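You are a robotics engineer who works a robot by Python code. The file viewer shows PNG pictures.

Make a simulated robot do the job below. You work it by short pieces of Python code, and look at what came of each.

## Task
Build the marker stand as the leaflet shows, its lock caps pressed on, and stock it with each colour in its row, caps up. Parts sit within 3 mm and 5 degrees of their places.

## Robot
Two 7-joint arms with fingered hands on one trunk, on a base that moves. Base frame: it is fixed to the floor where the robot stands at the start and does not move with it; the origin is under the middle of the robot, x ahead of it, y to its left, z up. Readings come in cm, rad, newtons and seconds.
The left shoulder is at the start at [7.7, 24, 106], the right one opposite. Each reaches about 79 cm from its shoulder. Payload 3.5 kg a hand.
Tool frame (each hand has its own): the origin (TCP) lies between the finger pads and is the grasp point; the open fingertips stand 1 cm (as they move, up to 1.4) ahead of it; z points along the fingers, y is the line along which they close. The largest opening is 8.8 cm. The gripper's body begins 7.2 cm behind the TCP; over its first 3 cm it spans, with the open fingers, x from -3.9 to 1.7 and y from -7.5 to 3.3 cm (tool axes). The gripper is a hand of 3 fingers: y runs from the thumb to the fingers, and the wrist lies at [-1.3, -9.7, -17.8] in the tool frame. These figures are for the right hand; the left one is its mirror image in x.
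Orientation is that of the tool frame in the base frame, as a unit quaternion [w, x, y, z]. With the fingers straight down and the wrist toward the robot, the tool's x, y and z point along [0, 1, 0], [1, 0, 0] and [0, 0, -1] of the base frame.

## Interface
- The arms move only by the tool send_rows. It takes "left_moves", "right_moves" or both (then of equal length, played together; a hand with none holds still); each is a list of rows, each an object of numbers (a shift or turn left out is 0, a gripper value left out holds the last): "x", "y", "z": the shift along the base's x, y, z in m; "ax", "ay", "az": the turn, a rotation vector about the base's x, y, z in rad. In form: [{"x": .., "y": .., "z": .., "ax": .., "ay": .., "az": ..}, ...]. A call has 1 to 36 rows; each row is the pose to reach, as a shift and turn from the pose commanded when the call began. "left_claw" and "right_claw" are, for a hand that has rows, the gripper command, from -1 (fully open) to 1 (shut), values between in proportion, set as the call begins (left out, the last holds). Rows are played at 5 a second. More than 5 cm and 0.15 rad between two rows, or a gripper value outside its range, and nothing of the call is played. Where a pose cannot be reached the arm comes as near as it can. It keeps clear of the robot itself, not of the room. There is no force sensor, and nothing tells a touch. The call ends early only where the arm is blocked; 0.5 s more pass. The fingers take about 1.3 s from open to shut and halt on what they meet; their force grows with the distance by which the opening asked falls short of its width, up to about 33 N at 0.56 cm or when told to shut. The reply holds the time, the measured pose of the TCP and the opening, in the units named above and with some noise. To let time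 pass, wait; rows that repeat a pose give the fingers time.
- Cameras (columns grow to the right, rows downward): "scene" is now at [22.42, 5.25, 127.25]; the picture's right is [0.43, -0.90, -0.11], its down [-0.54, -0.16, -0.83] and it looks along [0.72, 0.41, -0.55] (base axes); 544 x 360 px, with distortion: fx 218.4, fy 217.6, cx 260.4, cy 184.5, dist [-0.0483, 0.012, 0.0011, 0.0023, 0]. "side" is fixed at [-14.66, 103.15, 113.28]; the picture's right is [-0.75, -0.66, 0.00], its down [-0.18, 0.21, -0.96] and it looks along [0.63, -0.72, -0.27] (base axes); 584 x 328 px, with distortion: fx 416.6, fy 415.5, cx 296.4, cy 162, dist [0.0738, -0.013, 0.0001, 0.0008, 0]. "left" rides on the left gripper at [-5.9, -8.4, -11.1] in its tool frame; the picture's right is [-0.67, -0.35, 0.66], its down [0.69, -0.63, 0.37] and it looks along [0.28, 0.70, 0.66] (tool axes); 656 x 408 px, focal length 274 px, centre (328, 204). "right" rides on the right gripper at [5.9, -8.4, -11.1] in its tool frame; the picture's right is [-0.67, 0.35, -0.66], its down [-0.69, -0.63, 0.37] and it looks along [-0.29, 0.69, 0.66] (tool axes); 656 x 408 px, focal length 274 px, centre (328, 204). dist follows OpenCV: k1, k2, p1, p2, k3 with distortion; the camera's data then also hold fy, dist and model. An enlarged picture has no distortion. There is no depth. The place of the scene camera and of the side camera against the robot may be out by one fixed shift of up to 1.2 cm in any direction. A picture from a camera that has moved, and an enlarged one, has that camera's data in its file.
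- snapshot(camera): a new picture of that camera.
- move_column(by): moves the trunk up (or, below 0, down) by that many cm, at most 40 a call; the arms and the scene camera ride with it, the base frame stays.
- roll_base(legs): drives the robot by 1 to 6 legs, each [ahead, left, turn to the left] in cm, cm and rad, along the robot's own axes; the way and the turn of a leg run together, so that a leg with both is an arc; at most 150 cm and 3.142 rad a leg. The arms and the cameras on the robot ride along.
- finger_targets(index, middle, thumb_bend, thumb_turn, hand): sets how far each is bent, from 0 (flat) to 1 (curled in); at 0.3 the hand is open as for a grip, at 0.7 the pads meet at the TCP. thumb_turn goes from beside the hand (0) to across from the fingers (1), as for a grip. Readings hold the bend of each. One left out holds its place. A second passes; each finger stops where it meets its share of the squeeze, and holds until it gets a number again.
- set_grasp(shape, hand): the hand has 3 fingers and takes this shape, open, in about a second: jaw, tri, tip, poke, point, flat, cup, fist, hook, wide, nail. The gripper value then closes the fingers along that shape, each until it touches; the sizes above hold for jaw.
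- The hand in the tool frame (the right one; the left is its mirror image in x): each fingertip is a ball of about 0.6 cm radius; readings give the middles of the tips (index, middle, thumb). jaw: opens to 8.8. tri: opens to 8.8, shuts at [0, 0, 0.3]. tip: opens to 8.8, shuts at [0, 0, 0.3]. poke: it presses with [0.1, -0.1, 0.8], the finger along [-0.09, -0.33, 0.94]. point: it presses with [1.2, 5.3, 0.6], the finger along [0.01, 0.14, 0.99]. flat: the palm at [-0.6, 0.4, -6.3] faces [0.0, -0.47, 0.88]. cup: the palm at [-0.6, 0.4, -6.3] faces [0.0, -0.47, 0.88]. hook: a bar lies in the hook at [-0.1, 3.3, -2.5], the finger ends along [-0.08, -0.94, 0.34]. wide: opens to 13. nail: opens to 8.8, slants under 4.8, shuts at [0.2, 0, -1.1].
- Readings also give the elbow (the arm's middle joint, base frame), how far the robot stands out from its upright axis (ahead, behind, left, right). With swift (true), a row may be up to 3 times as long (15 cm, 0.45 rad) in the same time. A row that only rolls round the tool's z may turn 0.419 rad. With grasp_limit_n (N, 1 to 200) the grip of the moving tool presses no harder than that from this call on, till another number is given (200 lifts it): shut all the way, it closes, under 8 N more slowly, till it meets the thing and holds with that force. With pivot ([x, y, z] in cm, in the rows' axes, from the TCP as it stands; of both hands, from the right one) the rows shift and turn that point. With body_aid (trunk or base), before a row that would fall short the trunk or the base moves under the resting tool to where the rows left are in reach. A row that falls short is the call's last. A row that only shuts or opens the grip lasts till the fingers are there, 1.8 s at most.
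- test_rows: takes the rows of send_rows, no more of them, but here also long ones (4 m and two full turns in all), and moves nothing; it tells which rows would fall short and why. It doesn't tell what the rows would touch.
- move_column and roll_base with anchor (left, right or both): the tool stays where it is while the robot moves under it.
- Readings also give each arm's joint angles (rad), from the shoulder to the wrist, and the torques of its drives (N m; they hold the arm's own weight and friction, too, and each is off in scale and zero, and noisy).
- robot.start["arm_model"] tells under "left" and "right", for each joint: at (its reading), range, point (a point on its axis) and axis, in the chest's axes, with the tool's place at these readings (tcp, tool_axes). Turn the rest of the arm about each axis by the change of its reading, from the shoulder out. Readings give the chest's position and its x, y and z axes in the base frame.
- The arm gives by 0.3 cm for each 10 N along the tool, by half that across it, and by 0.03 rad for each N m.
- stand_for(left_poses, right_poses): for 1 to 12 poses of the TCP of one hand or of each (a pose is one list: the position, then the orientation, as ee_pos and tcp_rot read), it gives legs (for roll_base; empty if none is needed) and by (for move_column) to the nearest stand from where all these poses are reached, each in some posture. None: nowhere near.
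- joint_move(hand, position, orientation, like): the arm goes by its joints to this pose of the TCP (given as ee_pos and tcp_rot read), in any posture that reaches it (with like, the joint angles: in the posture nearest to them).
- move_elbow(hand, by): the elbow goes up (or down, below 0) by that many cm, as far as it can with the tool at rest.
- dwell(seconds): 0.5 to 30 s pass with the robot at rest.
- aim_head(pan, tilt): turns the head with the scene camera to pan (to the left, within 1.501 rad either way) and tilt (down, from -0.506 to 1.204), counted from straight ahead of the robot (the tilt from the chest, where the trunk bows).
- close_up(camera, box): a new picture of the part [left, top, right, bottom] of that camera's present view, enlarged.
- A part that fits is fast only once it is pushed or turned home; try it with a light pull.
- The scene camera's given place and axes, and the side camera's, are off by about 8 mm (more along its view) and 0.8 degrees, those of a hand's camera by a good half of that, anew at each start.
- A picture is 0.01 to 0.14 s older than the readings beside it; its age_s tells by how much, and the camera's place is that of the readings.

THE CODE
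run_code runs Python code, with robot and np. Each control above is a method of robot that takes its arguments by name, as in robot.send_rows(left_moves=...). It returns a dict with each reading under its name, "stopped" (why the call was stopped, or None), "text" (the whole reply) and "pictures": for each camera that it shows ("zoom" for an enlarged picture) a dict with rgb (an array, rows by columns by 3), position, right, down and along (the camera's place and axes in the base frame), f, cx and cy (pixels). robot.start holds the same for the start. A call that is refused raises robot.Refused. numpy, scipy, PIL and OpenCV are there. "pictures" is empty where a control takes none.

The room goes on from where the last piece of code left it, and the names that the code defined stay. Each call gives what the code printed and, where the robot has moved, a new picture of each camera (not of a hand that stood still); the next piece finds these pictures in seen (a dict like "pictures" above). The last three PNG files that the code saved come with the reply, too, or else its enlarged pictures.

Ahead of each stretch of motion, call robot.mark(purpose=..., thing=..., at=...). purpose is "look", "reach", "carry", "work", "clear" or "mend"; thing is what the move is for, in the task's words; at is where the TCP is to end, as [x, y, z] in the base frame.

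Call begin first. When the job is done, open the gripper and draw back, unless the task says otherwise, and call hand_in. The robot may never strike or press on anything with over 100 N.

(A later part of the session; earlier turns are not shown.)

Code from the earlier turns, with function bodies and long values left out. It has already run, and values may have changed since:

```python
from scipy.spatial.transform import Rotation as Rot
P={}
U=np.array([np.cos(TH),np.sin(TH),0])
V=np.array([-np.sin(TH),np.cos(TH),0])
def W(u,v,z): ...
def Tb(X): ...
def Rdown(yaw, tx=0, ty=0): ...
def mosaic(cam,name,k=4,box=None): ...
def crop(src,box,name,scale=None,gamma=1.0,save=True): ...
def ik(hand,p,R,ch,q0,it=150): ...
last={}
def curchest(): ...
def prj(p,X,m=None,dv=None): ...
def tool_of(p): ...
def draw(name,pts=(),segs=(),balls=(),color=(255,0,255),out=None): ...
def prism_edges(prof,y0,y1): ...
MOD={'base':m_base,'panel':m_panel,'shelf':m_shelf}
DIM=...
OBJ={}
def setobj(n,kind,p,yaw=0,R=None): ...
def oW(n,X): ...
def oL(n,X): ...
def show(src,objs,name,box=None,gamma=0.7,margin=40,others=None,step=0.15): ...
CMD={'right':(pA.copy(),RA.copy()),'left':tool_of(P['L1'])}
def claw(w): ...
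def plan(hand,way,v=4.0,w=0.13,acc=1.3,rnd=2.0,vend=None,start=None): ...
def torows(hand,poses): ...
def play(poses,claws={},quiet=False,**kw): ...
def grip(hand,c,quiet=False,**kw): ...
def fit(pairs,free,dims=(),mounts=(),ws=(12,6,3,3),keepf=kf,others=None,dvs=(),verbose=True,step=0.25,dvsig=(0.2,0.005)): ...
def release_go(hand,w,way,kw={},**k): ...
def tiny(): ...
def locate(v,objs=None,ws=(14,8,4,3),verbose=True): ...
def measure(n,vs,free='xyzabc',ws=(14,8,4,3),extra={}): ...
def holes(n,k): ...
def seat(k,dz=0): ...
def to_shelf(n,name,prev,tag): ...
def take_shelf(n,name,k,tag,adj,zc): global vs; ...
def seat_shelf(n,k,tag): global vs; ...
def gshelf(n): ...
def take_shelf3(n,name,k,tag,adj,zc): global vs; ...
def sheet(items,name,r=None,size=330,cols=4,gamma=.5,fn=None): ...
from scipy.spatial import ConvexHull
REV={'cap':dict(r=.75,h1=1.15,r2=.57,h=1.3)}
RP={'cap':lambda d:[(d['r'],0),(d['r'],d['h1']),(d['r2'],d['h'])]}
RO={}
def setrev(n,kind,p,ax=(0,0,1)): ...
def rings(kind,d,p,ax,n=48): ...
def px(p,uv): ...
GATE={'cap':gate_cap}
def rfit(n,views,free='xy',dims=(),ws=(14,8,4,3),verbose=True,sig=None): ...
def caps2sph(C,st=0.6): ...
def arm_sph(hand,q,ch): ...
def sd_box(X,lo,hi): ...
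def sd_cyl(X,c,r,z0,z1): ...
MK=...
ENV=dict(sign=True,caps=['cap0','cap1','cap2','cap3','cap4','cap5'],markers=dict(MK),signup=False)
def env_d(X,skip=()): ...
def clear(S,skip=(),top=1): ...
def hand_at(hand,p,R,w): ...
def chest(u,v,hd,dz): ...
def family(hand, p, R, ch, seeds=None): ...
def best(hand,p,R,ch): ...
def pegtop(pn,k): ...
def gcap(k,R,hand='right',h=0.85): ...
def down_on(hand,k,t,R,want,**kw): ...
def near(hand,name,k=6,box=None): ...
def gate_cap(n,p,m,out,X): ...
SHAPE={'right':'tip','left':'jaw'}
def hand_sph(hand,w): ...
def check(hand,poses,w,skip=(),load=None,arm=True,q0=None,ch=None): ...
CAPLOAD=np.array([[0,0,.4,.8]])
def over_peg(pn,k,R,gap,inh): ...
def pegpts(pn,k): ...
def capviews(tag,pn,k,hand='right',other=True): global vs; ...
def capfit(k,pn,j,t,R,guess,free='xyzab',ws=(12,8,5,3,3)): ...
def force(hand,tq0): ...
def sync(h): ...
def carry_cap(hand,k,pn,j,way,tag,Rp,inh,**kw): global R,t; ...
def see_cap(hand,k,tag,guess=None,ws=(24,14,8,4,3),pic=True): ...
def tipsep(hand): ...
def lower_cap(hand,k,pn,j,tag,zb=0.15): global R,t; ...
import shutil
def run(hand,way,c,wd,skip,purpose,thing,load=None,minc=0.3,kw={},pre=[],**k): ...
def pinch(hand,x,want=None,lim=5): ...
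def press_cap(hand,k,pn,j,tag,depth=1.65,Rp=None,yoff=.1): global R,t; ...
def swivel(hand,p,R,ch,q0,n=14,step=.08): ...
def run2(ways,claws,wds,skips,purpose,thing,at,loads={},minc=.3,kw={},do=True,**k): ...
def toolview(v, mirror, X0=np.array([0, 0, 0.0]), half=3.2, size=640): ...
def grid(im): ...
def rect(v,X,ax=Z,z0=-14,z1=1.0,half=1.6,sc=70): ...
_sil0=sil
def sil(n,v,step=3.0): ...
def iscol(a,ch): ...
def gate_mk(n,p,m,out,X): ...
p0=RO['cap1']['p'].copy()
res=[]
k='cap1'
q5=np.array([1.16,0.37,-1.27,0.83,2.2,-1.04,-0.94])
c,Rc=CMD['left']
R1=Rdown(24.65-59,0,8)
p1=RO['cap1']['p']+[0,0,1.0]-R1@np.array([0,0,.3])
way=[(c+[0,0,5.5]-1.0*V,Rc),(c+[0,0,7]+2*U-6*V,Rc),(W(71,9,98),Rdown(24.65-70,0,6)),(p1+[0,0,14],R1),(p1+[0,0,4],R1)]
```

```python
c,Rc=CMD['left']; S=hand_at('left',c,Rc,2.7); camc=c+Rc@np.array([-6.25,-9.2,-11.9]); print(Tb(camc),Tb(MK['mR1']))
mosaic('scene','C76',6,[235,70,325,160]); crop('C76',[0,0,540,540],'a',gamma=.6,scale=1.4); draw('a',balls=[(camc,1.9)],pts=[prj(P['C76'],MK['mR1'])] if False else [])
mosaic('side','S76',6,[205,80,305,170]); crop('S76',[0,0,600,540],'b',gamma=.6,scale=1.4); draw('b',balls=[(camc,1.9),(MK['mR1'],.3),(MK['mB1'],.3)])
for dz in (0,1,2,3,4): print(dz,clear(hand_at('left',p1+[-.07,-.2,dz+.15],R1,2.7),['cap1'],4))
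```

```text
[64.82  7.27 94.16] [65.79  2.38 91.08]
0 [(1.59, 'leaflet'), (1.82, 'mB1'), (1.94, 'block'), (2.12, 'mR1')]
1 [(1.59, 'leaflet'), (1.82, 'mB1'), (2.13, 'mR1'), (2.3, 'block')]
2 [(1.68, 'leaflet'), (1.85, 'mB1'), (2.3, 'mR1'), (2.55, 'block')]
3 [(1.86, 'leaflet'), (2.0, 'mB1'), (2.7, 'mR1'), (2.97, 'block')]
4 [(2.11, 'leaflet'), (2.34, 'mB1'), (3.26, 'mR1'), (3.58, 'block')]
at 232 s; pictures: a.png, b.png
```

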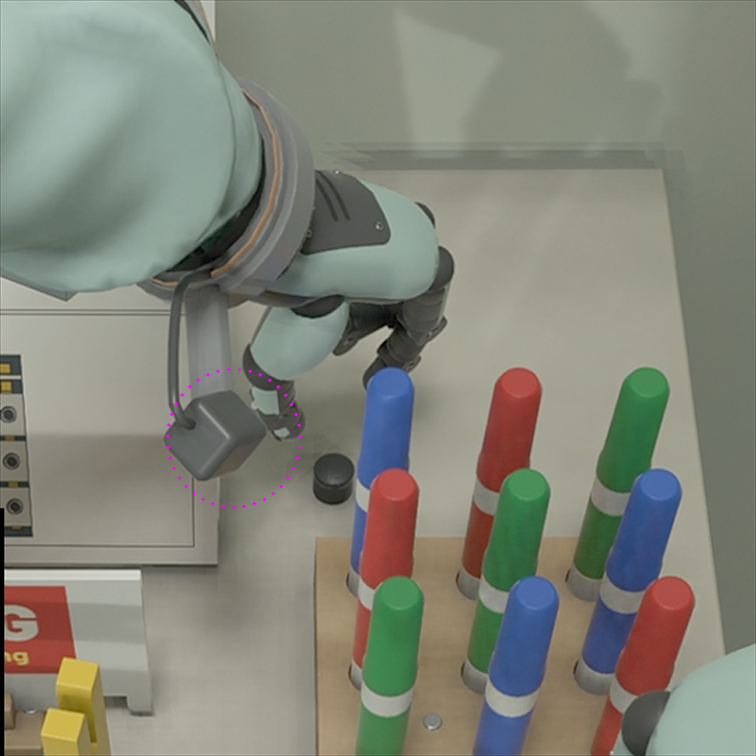

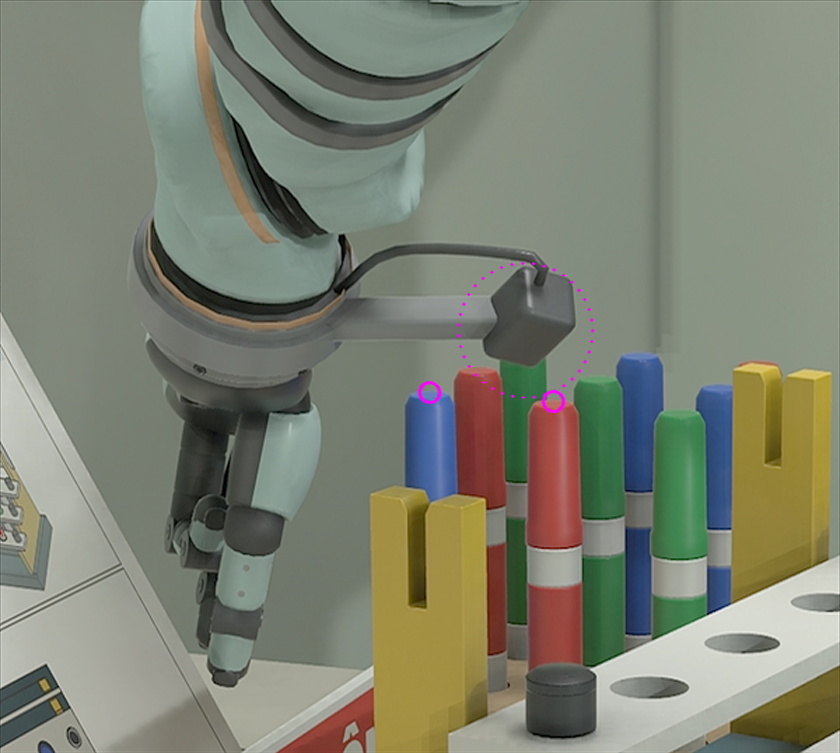

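```python
RO['cap1']['p'][:2]=RO['tmp']['p'][:2]; p1=RO['tmp']['p']+[0,0,.95]-R1@np.array([0,0,.3]); RO.pop('tmp')
want1=R1.T@np.array([0,0,-.9])+[0,0,.3]; print(want1)
if run('left',[(p1+[0,0,2.5],R1),(p1,R1)],None,2.7,['cap1'],'reach','lock cap',v=1.5,acc=.6,rnd=1):
    x=see_cap('left','cap1','77',guess=CMD['left'][0]+R1@want1,ws=(14,8,5,4,3)); print(x-want1)
```

```text
[-0.13  0.    1.19]
5 rows: hand (1.6, 'leaflet', 3) load (99,) arm (4.5, 'leaflet', 4) margin 0.62 ikerr 0.001
left t=233.5 tcp [67.86 34.63 79.45] cmd [67.82 34.7  79.37] rot err [ 0.22 -0.31  0.04] grip 2.55 tips [[0.01, 1.91, 0.44], [0.66, -0.35, -3.97], [-0.04, -2.01, 0.17]] q [ 1.29  0.22 -1.52  0.81  1.55 -0.56 -0.03] elbow [ 50.66  28.85 109.59]
tmp [67.81 34.92 78.05] tilt [0. 0.] L77:162,0.36 
cap in tool [-0.01 -0.14  1.34] moved [-0.03  0.19  0.1 ]
[ 0.12 -0.14  0.14]
at 233 s; pictures: scene, left, side, a.png
```

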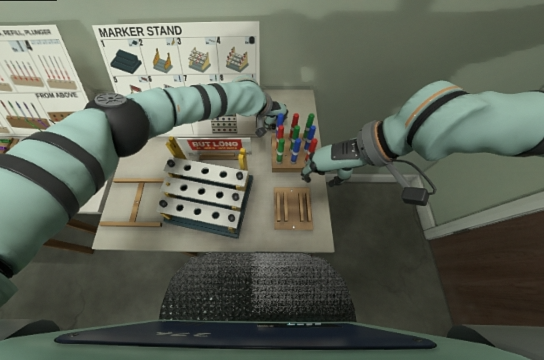

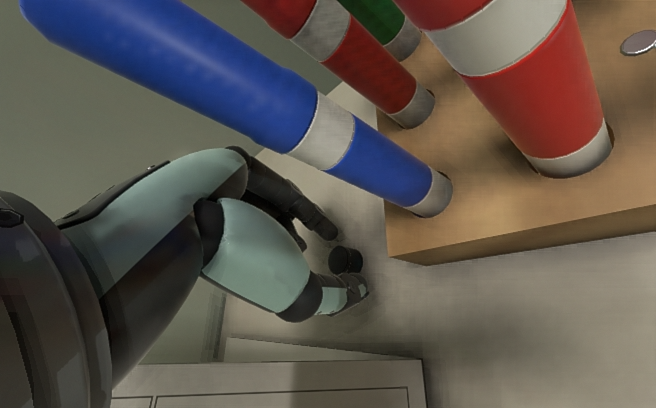

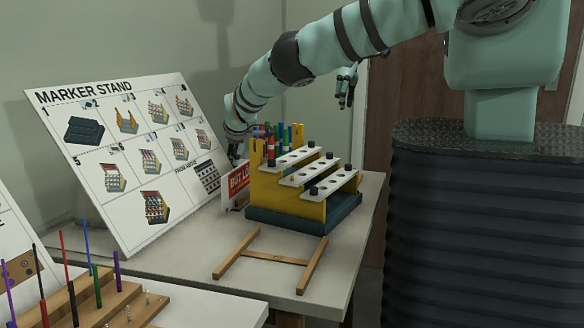

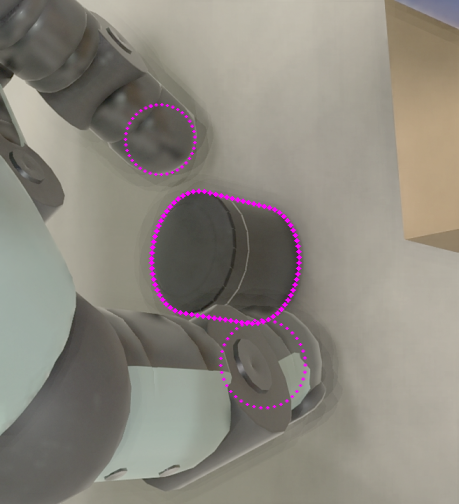

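```python
c,Rc=CMD['left']; d=Rc@(x-want1+[0.02,0.02,-0.02])
robot.mark(purpose='reach',thing='lock cap',at=(c+d).tolist())
play({'left':[(c+d,Rc)]*3},{'left':claw(1.65)},grasp_limit_n=3)
x=see_cap('left','cap1','78',guess=CMD['left'][0]+R1@want1,ws=(14,8,5,4,3)); print(x-want1)
if abs((x-want1)[0]+.02)<.07:
    shutil.copy('a.png','b.png'); grip('left',1.0,grasp_limit_n=3); print(tipsep('left'))
    x=see_cap('left','cap1','79',guess=CMD['left'][0]+R1@x,ws=(8,6,5,4,3)); print(x-want1)
```

```text
left t=234.3 tcp [67.8  35.01 79.32] cmd [67.81 34.89 79.27] rot err [ 0.22 -0.31  0.04] grip 1.46 tips [[-0.04, 1.37, 0.4], [0.7, -0.29, -3.93], [-0.02, -1.48, 0.26]] q [ 1.29  0.22 -1.52  0.8   1.56 -0.56 -0.05] elbow [ 50.96  29.04 109.55]
tmp [67.75 34.92 78.09] tilt [0. 0.] L78:100,0.38 
cap in tool [-0.18 -0.07  1.16] moved [-0.06 -0.01  0.14]
[-0.06 -0.07 -0.03]
left t=235.3 tcp [67.8  35.   79.31] cmd [67.81 34.89 79.27] rot err [ 0.22 -0.31  0.04] grip 0.8 tips [[-0.16, 1.17, 0.42], [0.73, -0.29, -4.15], [0.03, -1.18, 0.29]] q [ 1.29  0.22 -1.52  0.8   1.56 -0.56 -0.05] elbow [ 50.96  29.04 109.55]
2.3499999999999996
tmp [67.44 34.89 78.46] tilt [0. 0.] L79:76,0.53 
cap in tool [-0.33 -0.31  0.77] moved [-0.31 -0.03  0.51]
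[-0.2  -0.31 -0.42]
at 235 s; pictures: scene, left, side, b.png, a.png
```

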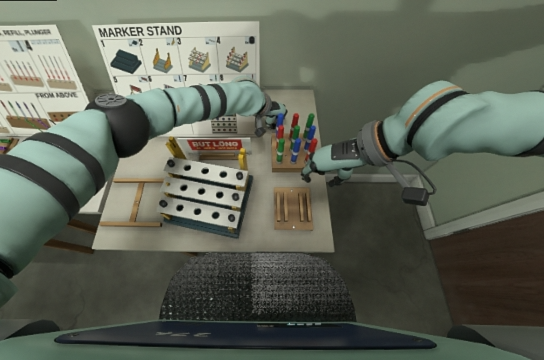

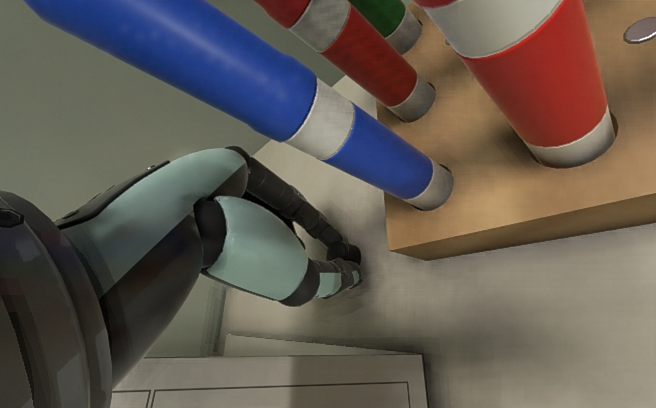

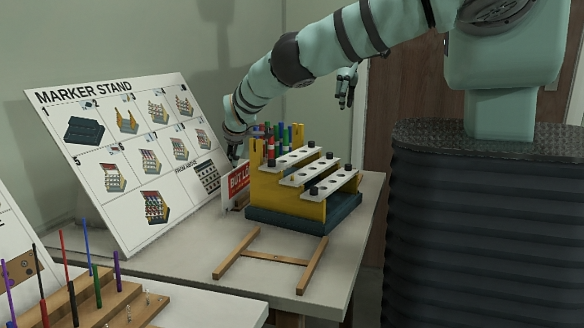

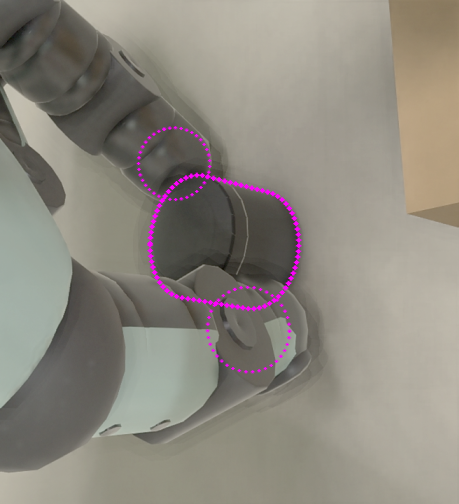

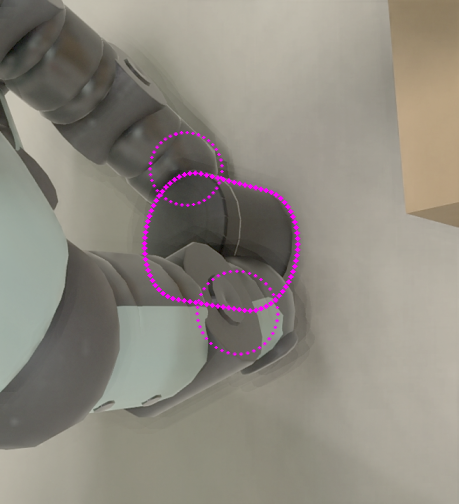

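```python
c,Rc=CMD['left']; inh=np.array([-0.15,-0.02,1.17]); Rp=Rdown(-68,0,8); tgt=over_peg('A',1,Rp,.6,inh)
way=[(c+[0,0,6],Rc),(c+[0,0,16],Rc),(W(69,9,98),Rdown(24.65-68,0,8)),(W(55,23,97),Rp),(tgt+[0,0,5],Rp)]
w2=way+[(tgt,Rp)]
print(clear(hand_at('left',tgt-[0,0,1.3],Rp,2.3),['s2'],4))
if run('left',w2,None,1.1,['cap1'],'carry','lock cap',load=CAPLOAD,v=3.6,w=.14,acc=.7,rnd=1.5):
    t,R=capviews('80','A',1,'left'); capfit('cap1','A',1,t,R,t+R@inh)
```

```text
[(0.84, 'A'), (1.67, 's3'), (2.42, 'cap5'), (3.14, 's1')]
21 rows: hand (1.25, 'A', 20) load (0.78, 'A', 20) arm (4.6, 'leaflet', 0) margin 0.25 ikerr 0.001
left t=240.6 tcp [34.42 48.72 90.07] cmd [34.4  48.59 90.08] rot err [-0.34 -0.36  0.27] grip 0.68 tips [[-0.16, 1.17, 0.42], [0.71, -0.37, -4.39], [-0.14, -1.03, 0.28]] q [ 1.07  1.5  -1.47  2.21  1.97 -0.61 -0.87] elbow [ 35.05  59.48 121.89]
true-cmd [ 0.11  0.16 -0.14]
cap1 [34.47 48.74 88.85] tilt [ 1.04 -3.51] L80n:83,0.31 C80:24,0.64 S80:22,1.07 R80:47,0.47 
in tool [-0.19 -0.01  1.07] rel peg [0.1  0.11 1.43]
at 241 s; pictures: scene, left, side, a.png
```

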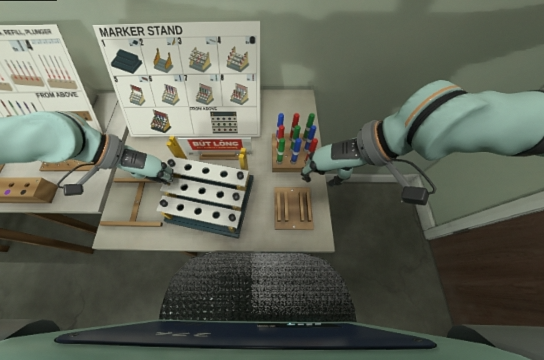

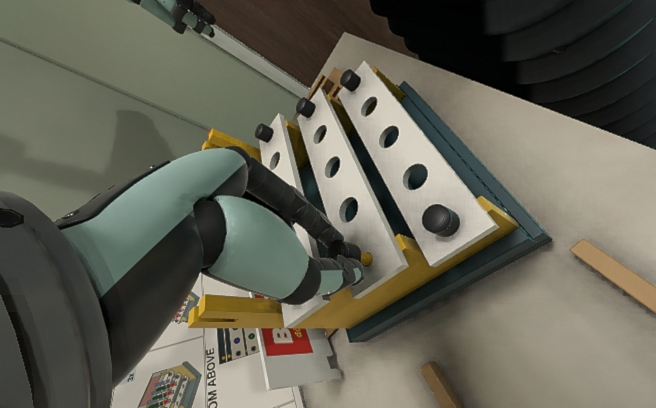

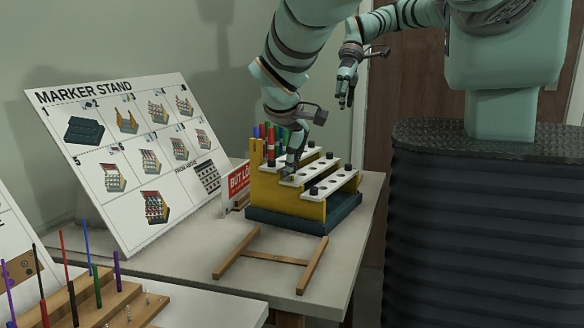

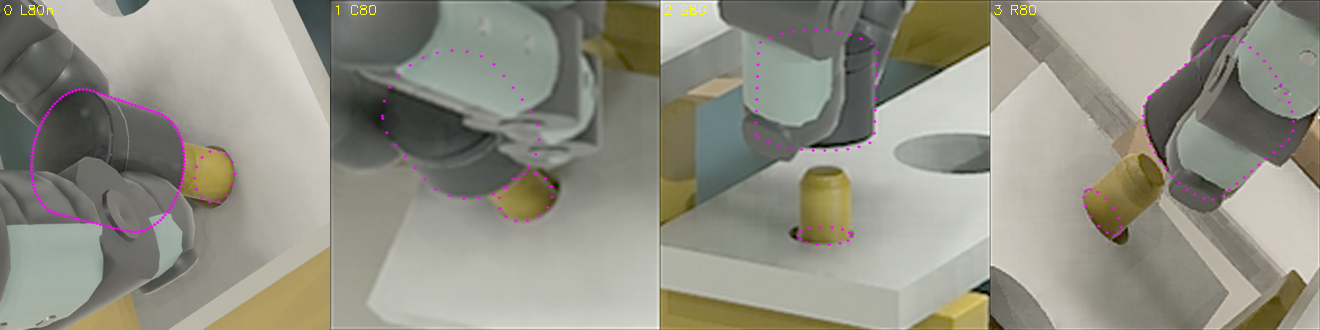

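```python
lower_cap('left','cap1','A',1,'81',zb=0.27); shutil.copy('a.png','b.png')
d=RO['cap1']['p']-pegtop('A',1)
if np.hypot(*d[:2])<.15 and d[2]<.45: press_cap('left','cap1','A',1,'82',Rp=Rdown(-68),depth=1.62)
```

```text
left t=241.8 tcp [34.21 48.55 88.94] cmd [34.33 48.45 88.91] rot err [-0.45 -0.38  0.27] grip 0.88 tips [[-0.16, 1.17, 0.42], [0.71, -0.37, -4.39], [-0.01, -1.2, 0.17]] q [ 1.05  1.49 -1.48  2.2   1.94 -0.58 -0.87] elbow [ 35.03  59.42 121.41]
force [ 0.3  -0.2  -0.16]
true-cmd [ 0.07  0.12 -0.08]
cap1 [34.43 48.62 87.81] tilt [-0.42 -3.5 ] L81n:48,0.34 C81:19,0.38 S81:23,0.48 R81:41,0.56 
in tool [-0.11 -0.04  1.02] rel peg [0.02 0.01 0.39]
shut [[-0.08, 0.27, 0.28], [0.68, -0.31, -4.2], [0.12, -0.34, 0.33]]
left t=246.7 tcp [34.44 48.29 89.83] cmd [34.4  48.43 89.04] rot err [-0.05 -0.36  0.37] grip 0.01 tips [[-0.15, 0.19, 0.31], [0.71, -0.31, -4.61], [0.11, -0.62, 0.31]] q [ 1.09  1.44 -1.46  2.12  2.16 -0.75 -0.87] elbow [ 36.51  58.5  121.1 ]
force [  2.63  -2.24 -21.62]
true-cmd [0.12 0.07 0.55]
cap1 [34.42 48.57 87.46] tilt [0.25 0.24] L82n:104,0.25 C82:28,0.38 S82:54,0.49 R82:72,0.36 
in tool [-0.07 -0.11  2.12] rel peg [-0.   -0.04  0.04]
tcp over shelf [ 0.11 -0.11  2.17]
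at 247 s; pictures: scene, left, side, b.png, a.png
```

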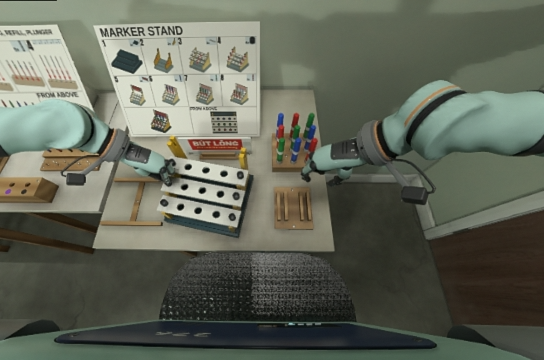

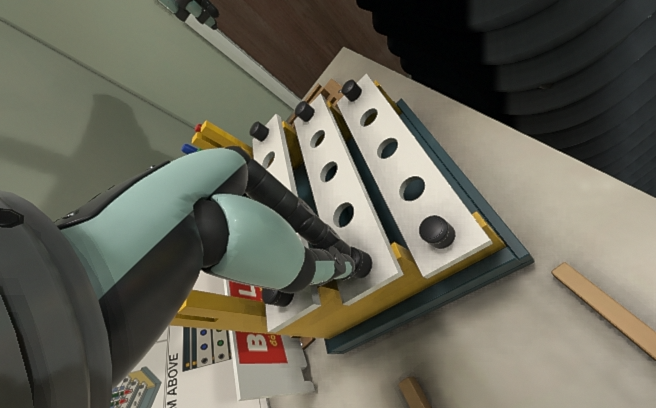

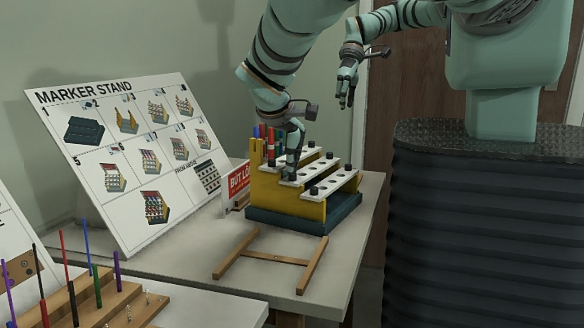

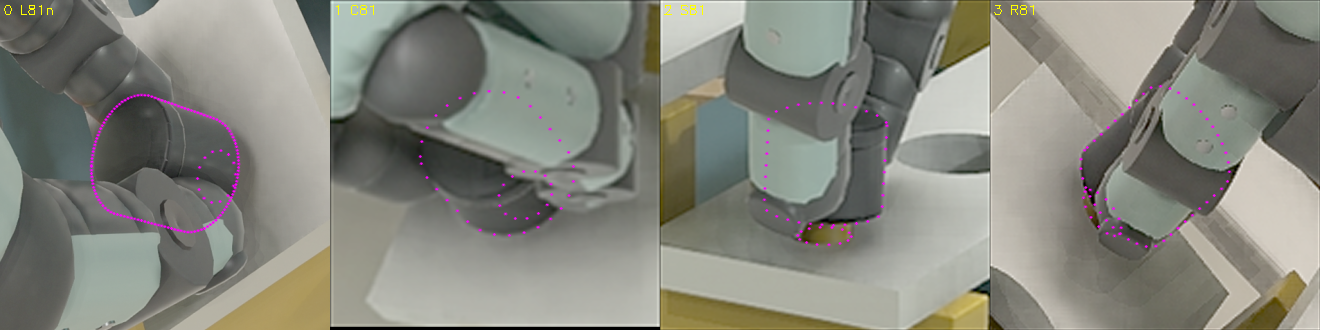

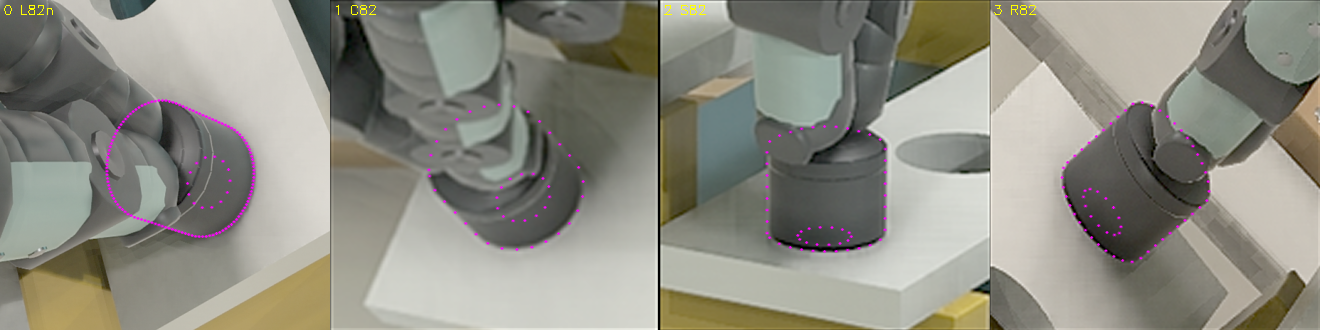

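```python
print(DIM); print({k:(v['p'],v['kind']) for k,v in OBJ.items()})
tiny()
```

```text
{'base': {'yi': np.float64(7.941445175989347), 'yo': np.float64(9.089429308490008), 'yr': np.float64(10.000591962863869), 'xi': np.float64(8.007977977417855), 'xo': np.float64(8.112108347032997), 'xr': np.float64(8.793645542698403), 'hp': np.float64(1.1101906642727077), 'hr': np.float64(2.3263822757477706), 'x1': np.float64(-3.499366195177587), 'x2': np.float64(0.9570497752031877), 'h1': np.float64(2.269805471789766), 'h2': np.float64(4.295382102594795), 'h3': 6.3, 'hs': np.float64(2.7010719965729613)}, 'panel': {'L': 8, 't': 1.0, 'x1': -3.5, 'x2': 1, 'x3': 5.5, 'h1': 5.4, 'h2': 7.4, 'h3': 9.4, 'h4': 15, 'xs': 6.75, 'ws': 0.5, 'hs': 12.5}, 'shelf': {'w': 4, 'L': 20, 't': 0.6, 'p': 8.5, 'q': 4.5, 'r1': np.float64(0.426479563971688), 'r2': np.float64(0.9276650196683677)}}
{'base': (array([37.5 , 40.59, 77.98]), 'base'), 'A': (array([35.65, 48.85, 79.4 ]), 'panel'), 'B': (array([39.46, 32.35, 79.38]), 'panel'), 's1': (array([31.97, 39.37, 85.42]), 'shelf'), 's2': (array([36.35, 40.31, 87.43]), 'shelf'), 's3': (array([40.72, 41.33, 89.43]), 'shelf')}
at 247 s; pictures: z.png
```

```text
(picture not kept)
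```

```python
mosaic('scene','C83',6,[150,125,265,180]); crop('C83',[0,0,690,330],'a',gamma=.7,scale=1.8)
mosaic('side','S83',6,[205,145,275,225]); crop('S83',[0,0,420,480],'b',gamma=.7,scale=1.6)
mosaic('scene','C83l',6,[115,70,265,140]); crop('C83l',[0,0,900,420],'c',gamma=.8,scale=1.5)
```

```text
at 247 s; pictures: a.png, b.png, c.png
```

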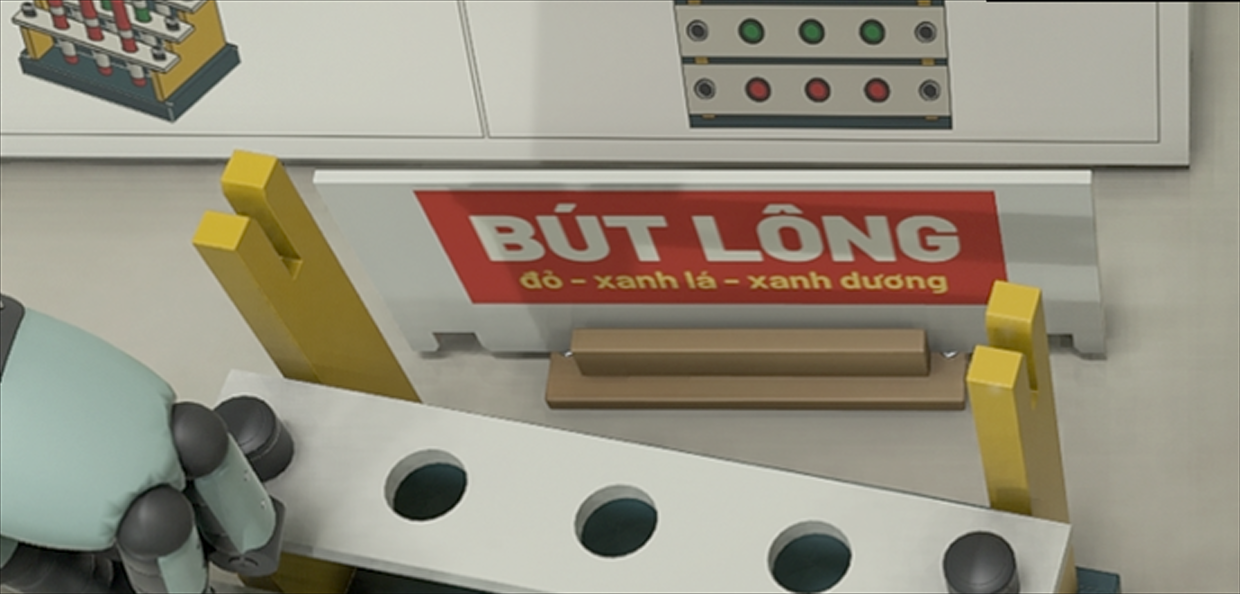

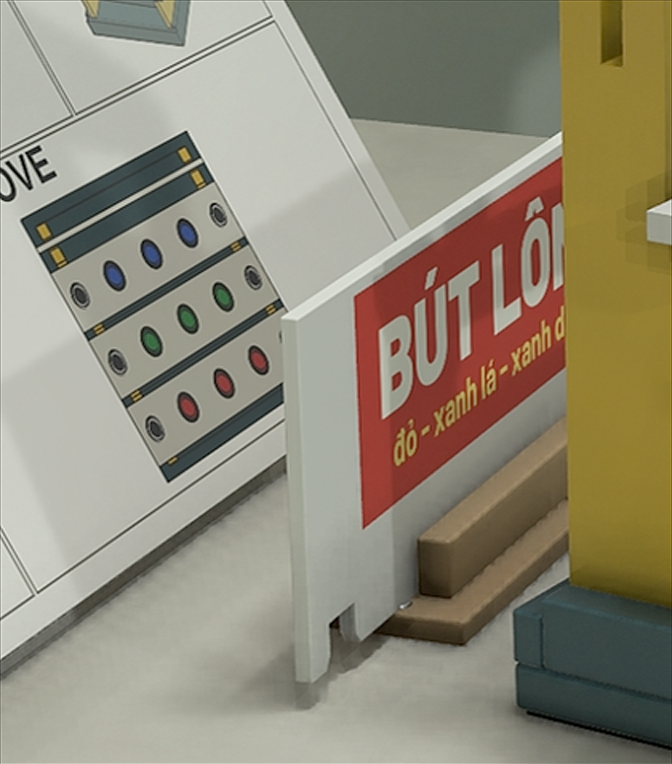

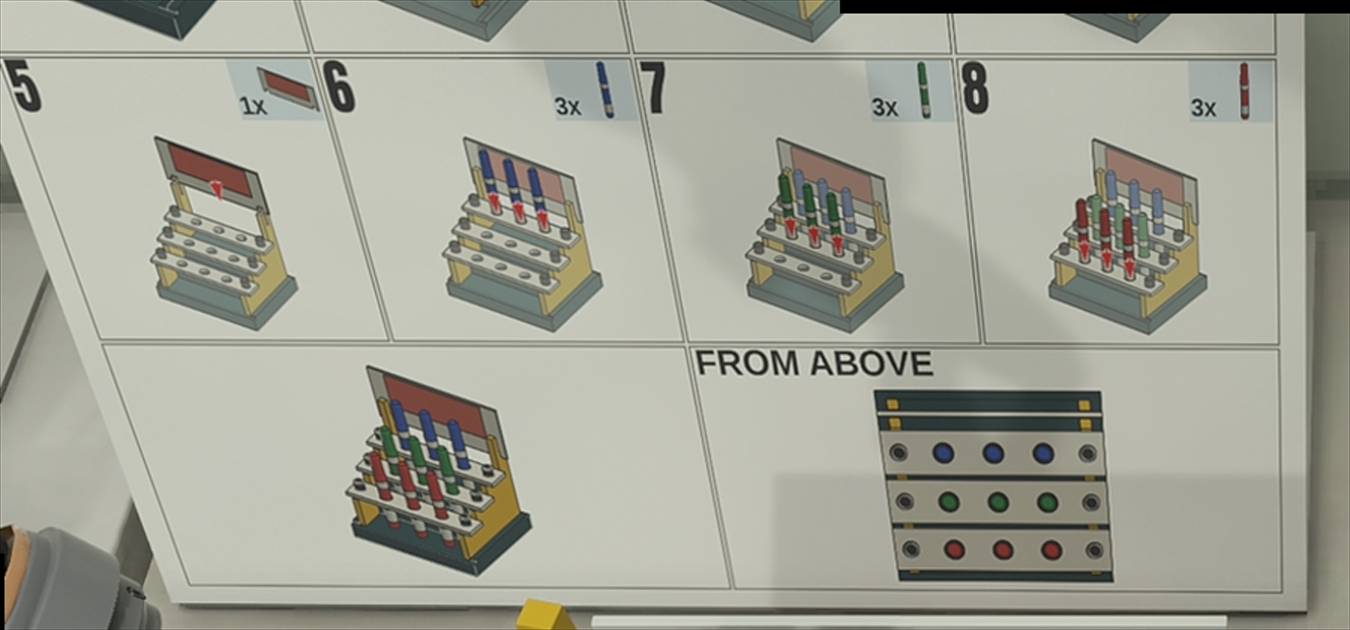

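```python
def m_sign(d):
    t,L,H=d['t']/2,d['L']/2,d['H']; a,b=d['yn']-d['wn']/2,d['yn']+d['wn']/2; hn=d['hn']; ch=.3
    prof=[(-L,0),(-L,H),(L,H),(L,0),(b+.2,0),(b,ch),(b,hn),(a,hn),(a,ch),(a-.2,0),(-a+.2,0),(-a,ch),(-a,hn),(-b,hn),(-b,ch),(-b-.2,0)]
    E=np.array(prism_edges(prof,-t,t),float)[:,:,[1,0,2]].tolist()
    q=[(-t-.02,-d['ly'],d['l0']),(-t-.02,-d['ly'],d['l1']),(-t-.02,d['ly'],d['l1']),(-t-.02,d['ly'],d['l0'])]
    E+=[[q[i],q[(i+1)%4]] for i in range(4)]
    return np.array(E,float),np.array([(-t,t,-L,L,hn,H),(-t,t,-a,a,0,H),(-t,t,b,L,0,H),(-t,t,-L,-b,0,H)],float)
MOD['sign']=m_sign; DIM['sign']=dict(t=.4,L=20,H=8.0,yn=8.5,wn=1.2,hn=1.0,ly=7.5,l0=3.0,l1=7.7)
setobj('sg','sign',W(65.75,20.3,78.4),24.65)
mosaic('scene','C83',6,[150,125,265,245]); mosaic('side','S83',6,[205,125,370,240])
fit([(m,'C83') for m in OBJ if m!='sg'],{},dvs=['C83'],ws=(14,8,4,3),dvsig=(0.2,0.003),step=.35)
show('C83',['sg'],'a',[0,0,690,330]); show('S83',['sg'],'b',[0,100,420,600]); show('L65',['sg'],'c',[500,300,1230,1044])
```

```text
base/C83:242,0.60 A/C83:135,0.56 B/C83:145,0.85 s1/C83:249,0.28 s2/C83:236,0.32 s3/C83:220,0.36
C83 dv [0.02 0.37 0.2 ] [-0.36  0.02 -0.09];
at 247 s; pictures: a.png, b.png, c.png
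```

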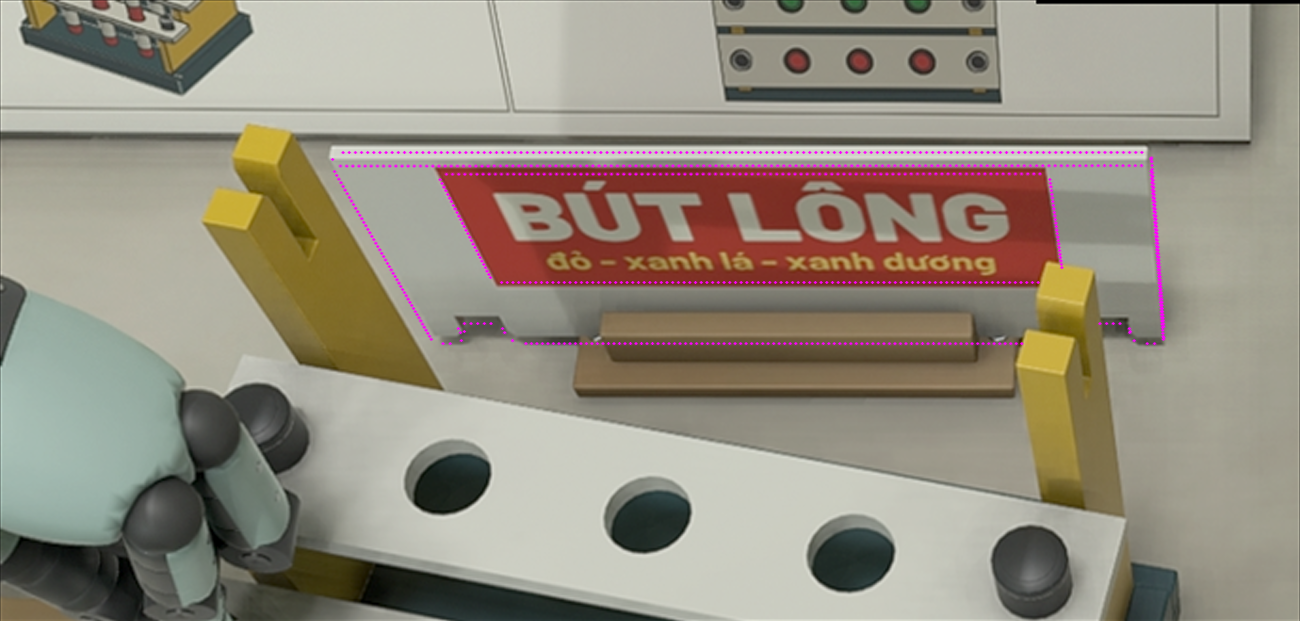

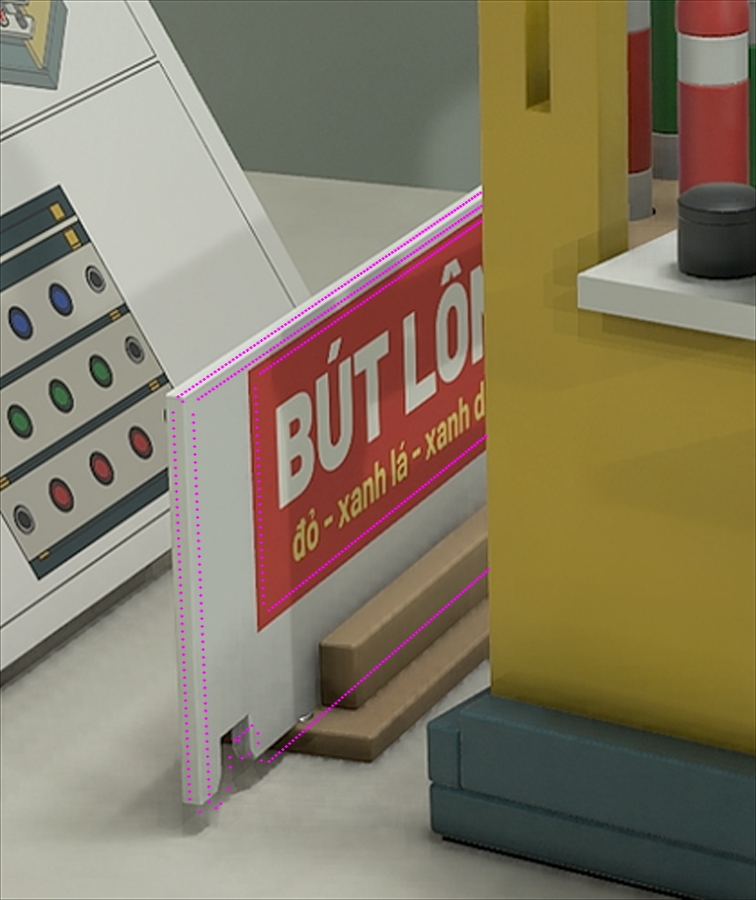

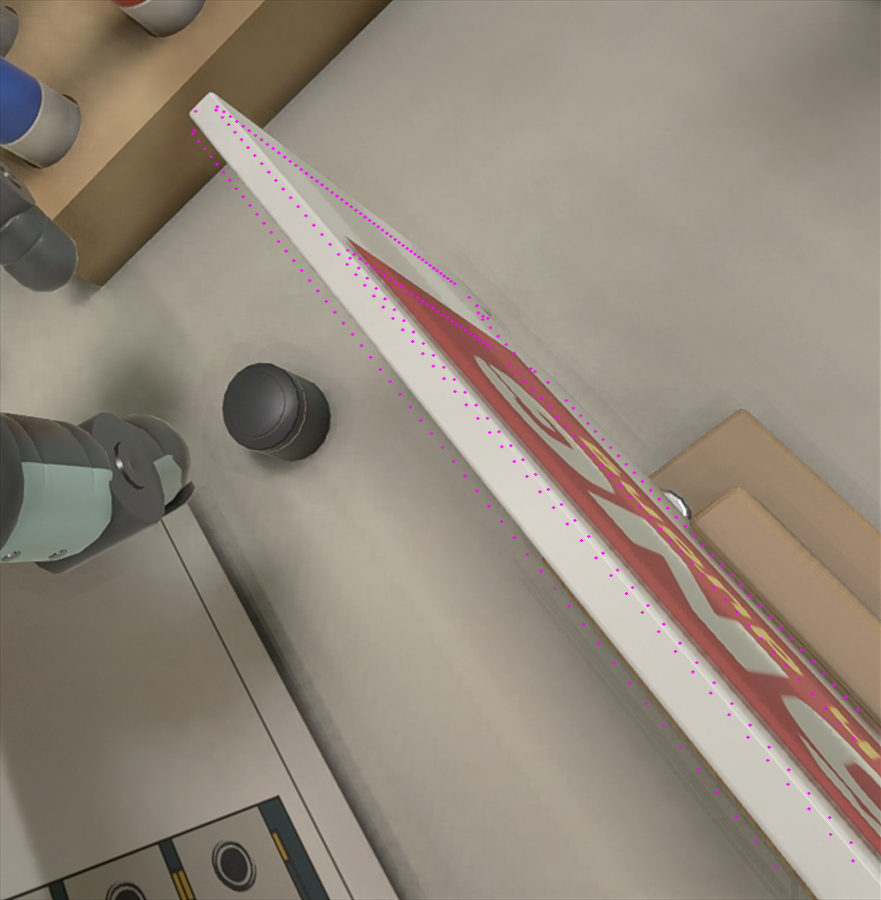

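```python
OBJ['sg']['p']=W(65.87,20.36,78.48); DIM['sign'].update(l0=2.7,l1=7.7,t=.35)
mosaic('left','L83',3,[200,280,400,408]); 
fit([('sg',v) for v in ('C83','S83')],{'sg':'xyzabc'},dims=[('sign',k) for k in ('l0','l1','ly')],ws=(6,4,3,2))
fit([('sg',v) for v in ('C83','S83')],{'sg':'xyzabc'},dims=[('sign',k) for k in ('l0','l1','ly','t','H','hn','wn','L','yn')],ws=(3,2,2))
print(Tb(OBJ['sg']['p']))
fit([('sg','L65')],{},dvs=['L65'],dims=[('sign','t')],ws=(20,12,6,4),dvsig=(.2,.002))
show('C83',['sg'],'a',[0,0,690,330]); show('S83',['sg'],'b',[0,100,420,600]); show('L65',['sg'],'c',[500,300,1230,1044])
```

```text
sg/C83:355,0.35 sg/S83:295,0.25
sg [51.4  45.96 78.51] yaw,pitch,roll [24.48 -0.21 -0.04]
sign {'t': 0.35, 'L': 20.0, 'H': 8.0, 'yn': 8.5, 'wn': 1.2, 'hn': 1.0, 'ly': 7.47, 'l0': 2.48, 'l1': 7.68}

sg/C83:351,0.25 sg/S83:295,0.16
sg [51.42 45.98 78.52] yaw,pitch,roll [24.64 -0.14  0.13]
sign {'t': 0.4, 'L': 19.98, 'H': 7.96, 'yn': 8.49, 'wn': 1.23, 'hn': 0.99, 'ly': 7.47, 'l0': 2.46, 'l1': 7.66}

[65.91 20.36 78.52]
sg/L65:134,0.85
sign {'t': 0.36, 'L': 19.98, 'H': 7.96, 'yn': 8.49, 'wn': 1.23, 'hn': 0.99, 'ly': 7.47, 'l0': 2.46, 'l1': 7.66}
L65 dv [ 0.26 -0.56  0.58] [-0.15  0.13  0.08];
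at 247 s; pictures: a.png, b.png, c.png
```

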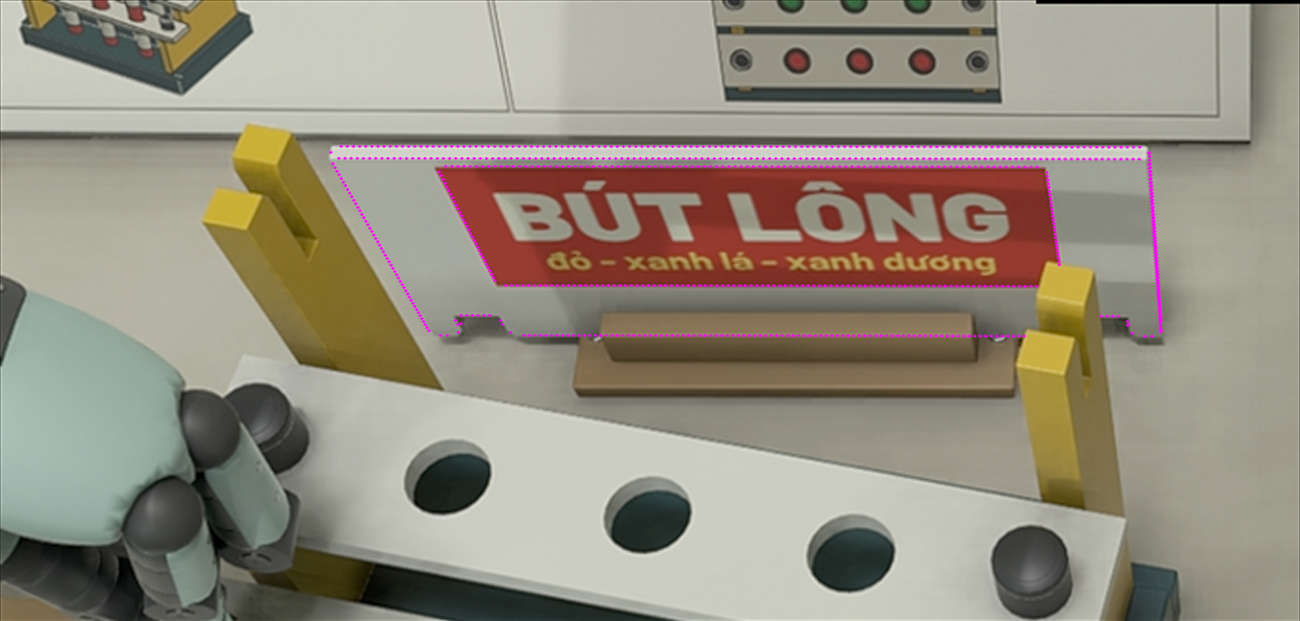

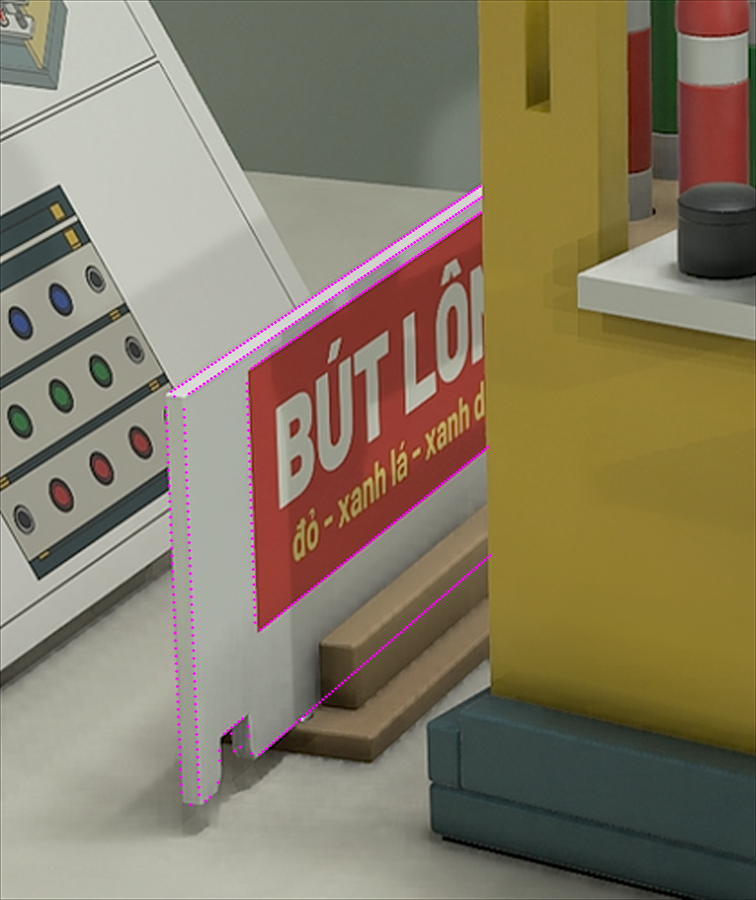

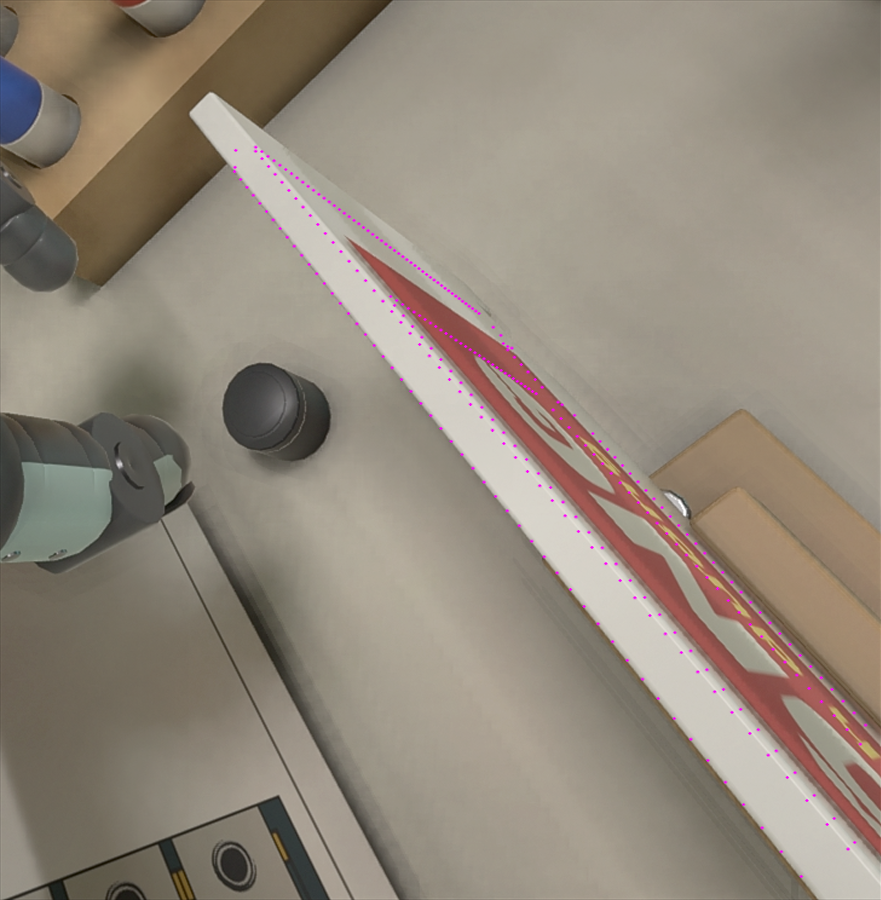

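```python
DIM['sign'].update(t=.4,L=20,H=8.0,yn=8.5,wn=1.2,hn=1.0,ly=7.48,l0=2.48,l1=7.69); OBJ['sg']['p'][2]=78.5; OBJ['sg']['R']=Rot.from_euler('z',24.64,degrees=True).as_matrix()
SHAPE['left']='jaw'
c,Rc=CMD['left']
slotA,slotB=oW('A',[6.75,0,12.5]),oW('B',[6.75,0,12.5]); dd=slotA-slotB; ysg=np.degrees(np.arctan2(dd[1],dd[0]))-90; seatp=(slotA+slotB)/2-[0,0,1]; print(Tb(slotA),Tb(slotB),ysg,seatp,np.linalg.norm(dd))
for tx in (0,8,15,-8):
    Rg=Rdown(24.64,tx); pg=oW('sg',[0,0.1,6.7])
    way=[(c+[0,0,11],Rc),(W(62,24,102),Rg),(pg+[0,0,6],Rg),(pg,Rg)]
    ps=plan('left',way,v=4,w=.14); print(tx,robot.test_rows(left_moves=torows('left',way))['text'].split('\n')[0]); check('left',ps[3:],3.0,['sign']); print(check.q.round(2),clear(hand_at('left',pg,Rg,3.0),['sign'],4))
    Rf=Rdown(ysg,tx); pf=seatp+[0,0,6.7]
    for p_ in (pf+[0,0,4.5],pf):
        q,e,el=ik('left',p_,Rf,curchest(),check.q); print('   ',round(e,3),q.round(2),el.round(0))
SHAPE['left']='tip'; tiny()
```

```text
[59.36 28.22 91.91] [55.96 11.65 91.89] 13.045416049175117 [44.1  42.16 90.9 ] 16.916067782620935
0 every row is in reach
19 rows: hand (1.56, 'B', 18) load (99,) arm (6.57, 'A', 18) margin 0.17 ikerr 0.001
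[ 1.28  0.85 -1.62  1.88  0.91 -1.32  2.05] [(1.56, 'B'), (3.46, 'A'), (3.8, 'base'), (4.58, 'holder')]
    0.0 [ 1.6   1.15 -1.5   2.39  1.33 -1.47  1.98] [ 20.  65. 127.]
    0.001 [ 1.5   1.1  -1.56  2.37  1.16 -1.46  2.03] [ 21.  65. 124.]
8 every row is in reach
19 rows: hand (2.33, 's3', 0) load (99,) arm (7.23, 'A', 18) margin 0.23 ikerr 0.000
[ 1.38  0.83 -1.68  1.8   1.12 -1.21  1.92] [(2.76, 'B'), (3.82, 'A'), (4.12, 'base'), (4.32, 'holder')]
    0.0 [ 1.72  1.13 -1.59  2.3   1.52 -1.38  1.86] [ 21.  64. 129.]
    0.001 [ 1.61  1.08 -1.63  2.28  1.35 -1.35  1.91] [ 22.  64. 126.]
15 every row is in reach
19 rows: hand (2.34, 's3', 0) load (99,) arm (7.76, 'A', 18) margin 0.27 ikerr 0.000
[ 1.44  0.81 -1.73  1.71  1.32 -1.14  1.77] [(4.04, 'B'), (4.07, 'holder'), (4.21, 'base'), (4.52, 'A')]
    0.0 [ 1.79  1.1  -1.65  2.2   1.69 -1.32  1.73] [ 22.  63. 131.]
    0.001 [ 1.69  1.06 -1.69  2.19  1.53 -1.29  1.78] [ 23.  63. 128.]
-8 every row is in reach
19 rows: hand (0.35, 'B', 18) load (99,) arm (6.0, 'A', 18) margin 0.11 ikerr 0.001
[ 1.17  0.85 -1.56  1.94  0.71 -1.42  2.14] [(0.35, 'B'), (3.17, 'A'), (3.4, 'base'), (3.61, 'cap4')]
    0.0 [ 1.46  1.15 -1.41  2.48  1.16 -1.59  2.08] [ 19.  66. 124.]
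    0.001 [ 1.36  1.1  -1.48  2.44  0.98 -1.58  2.11] [ 20.  66. 121.]
at 247 s; pictures: scene, side, z.png
```

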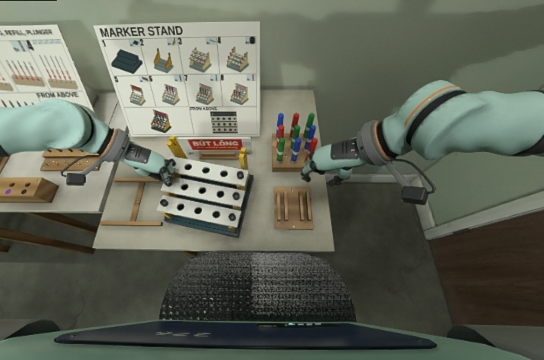

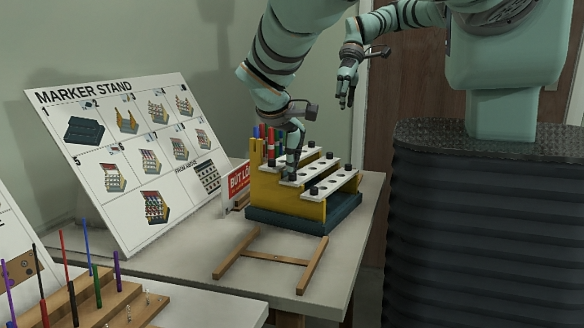

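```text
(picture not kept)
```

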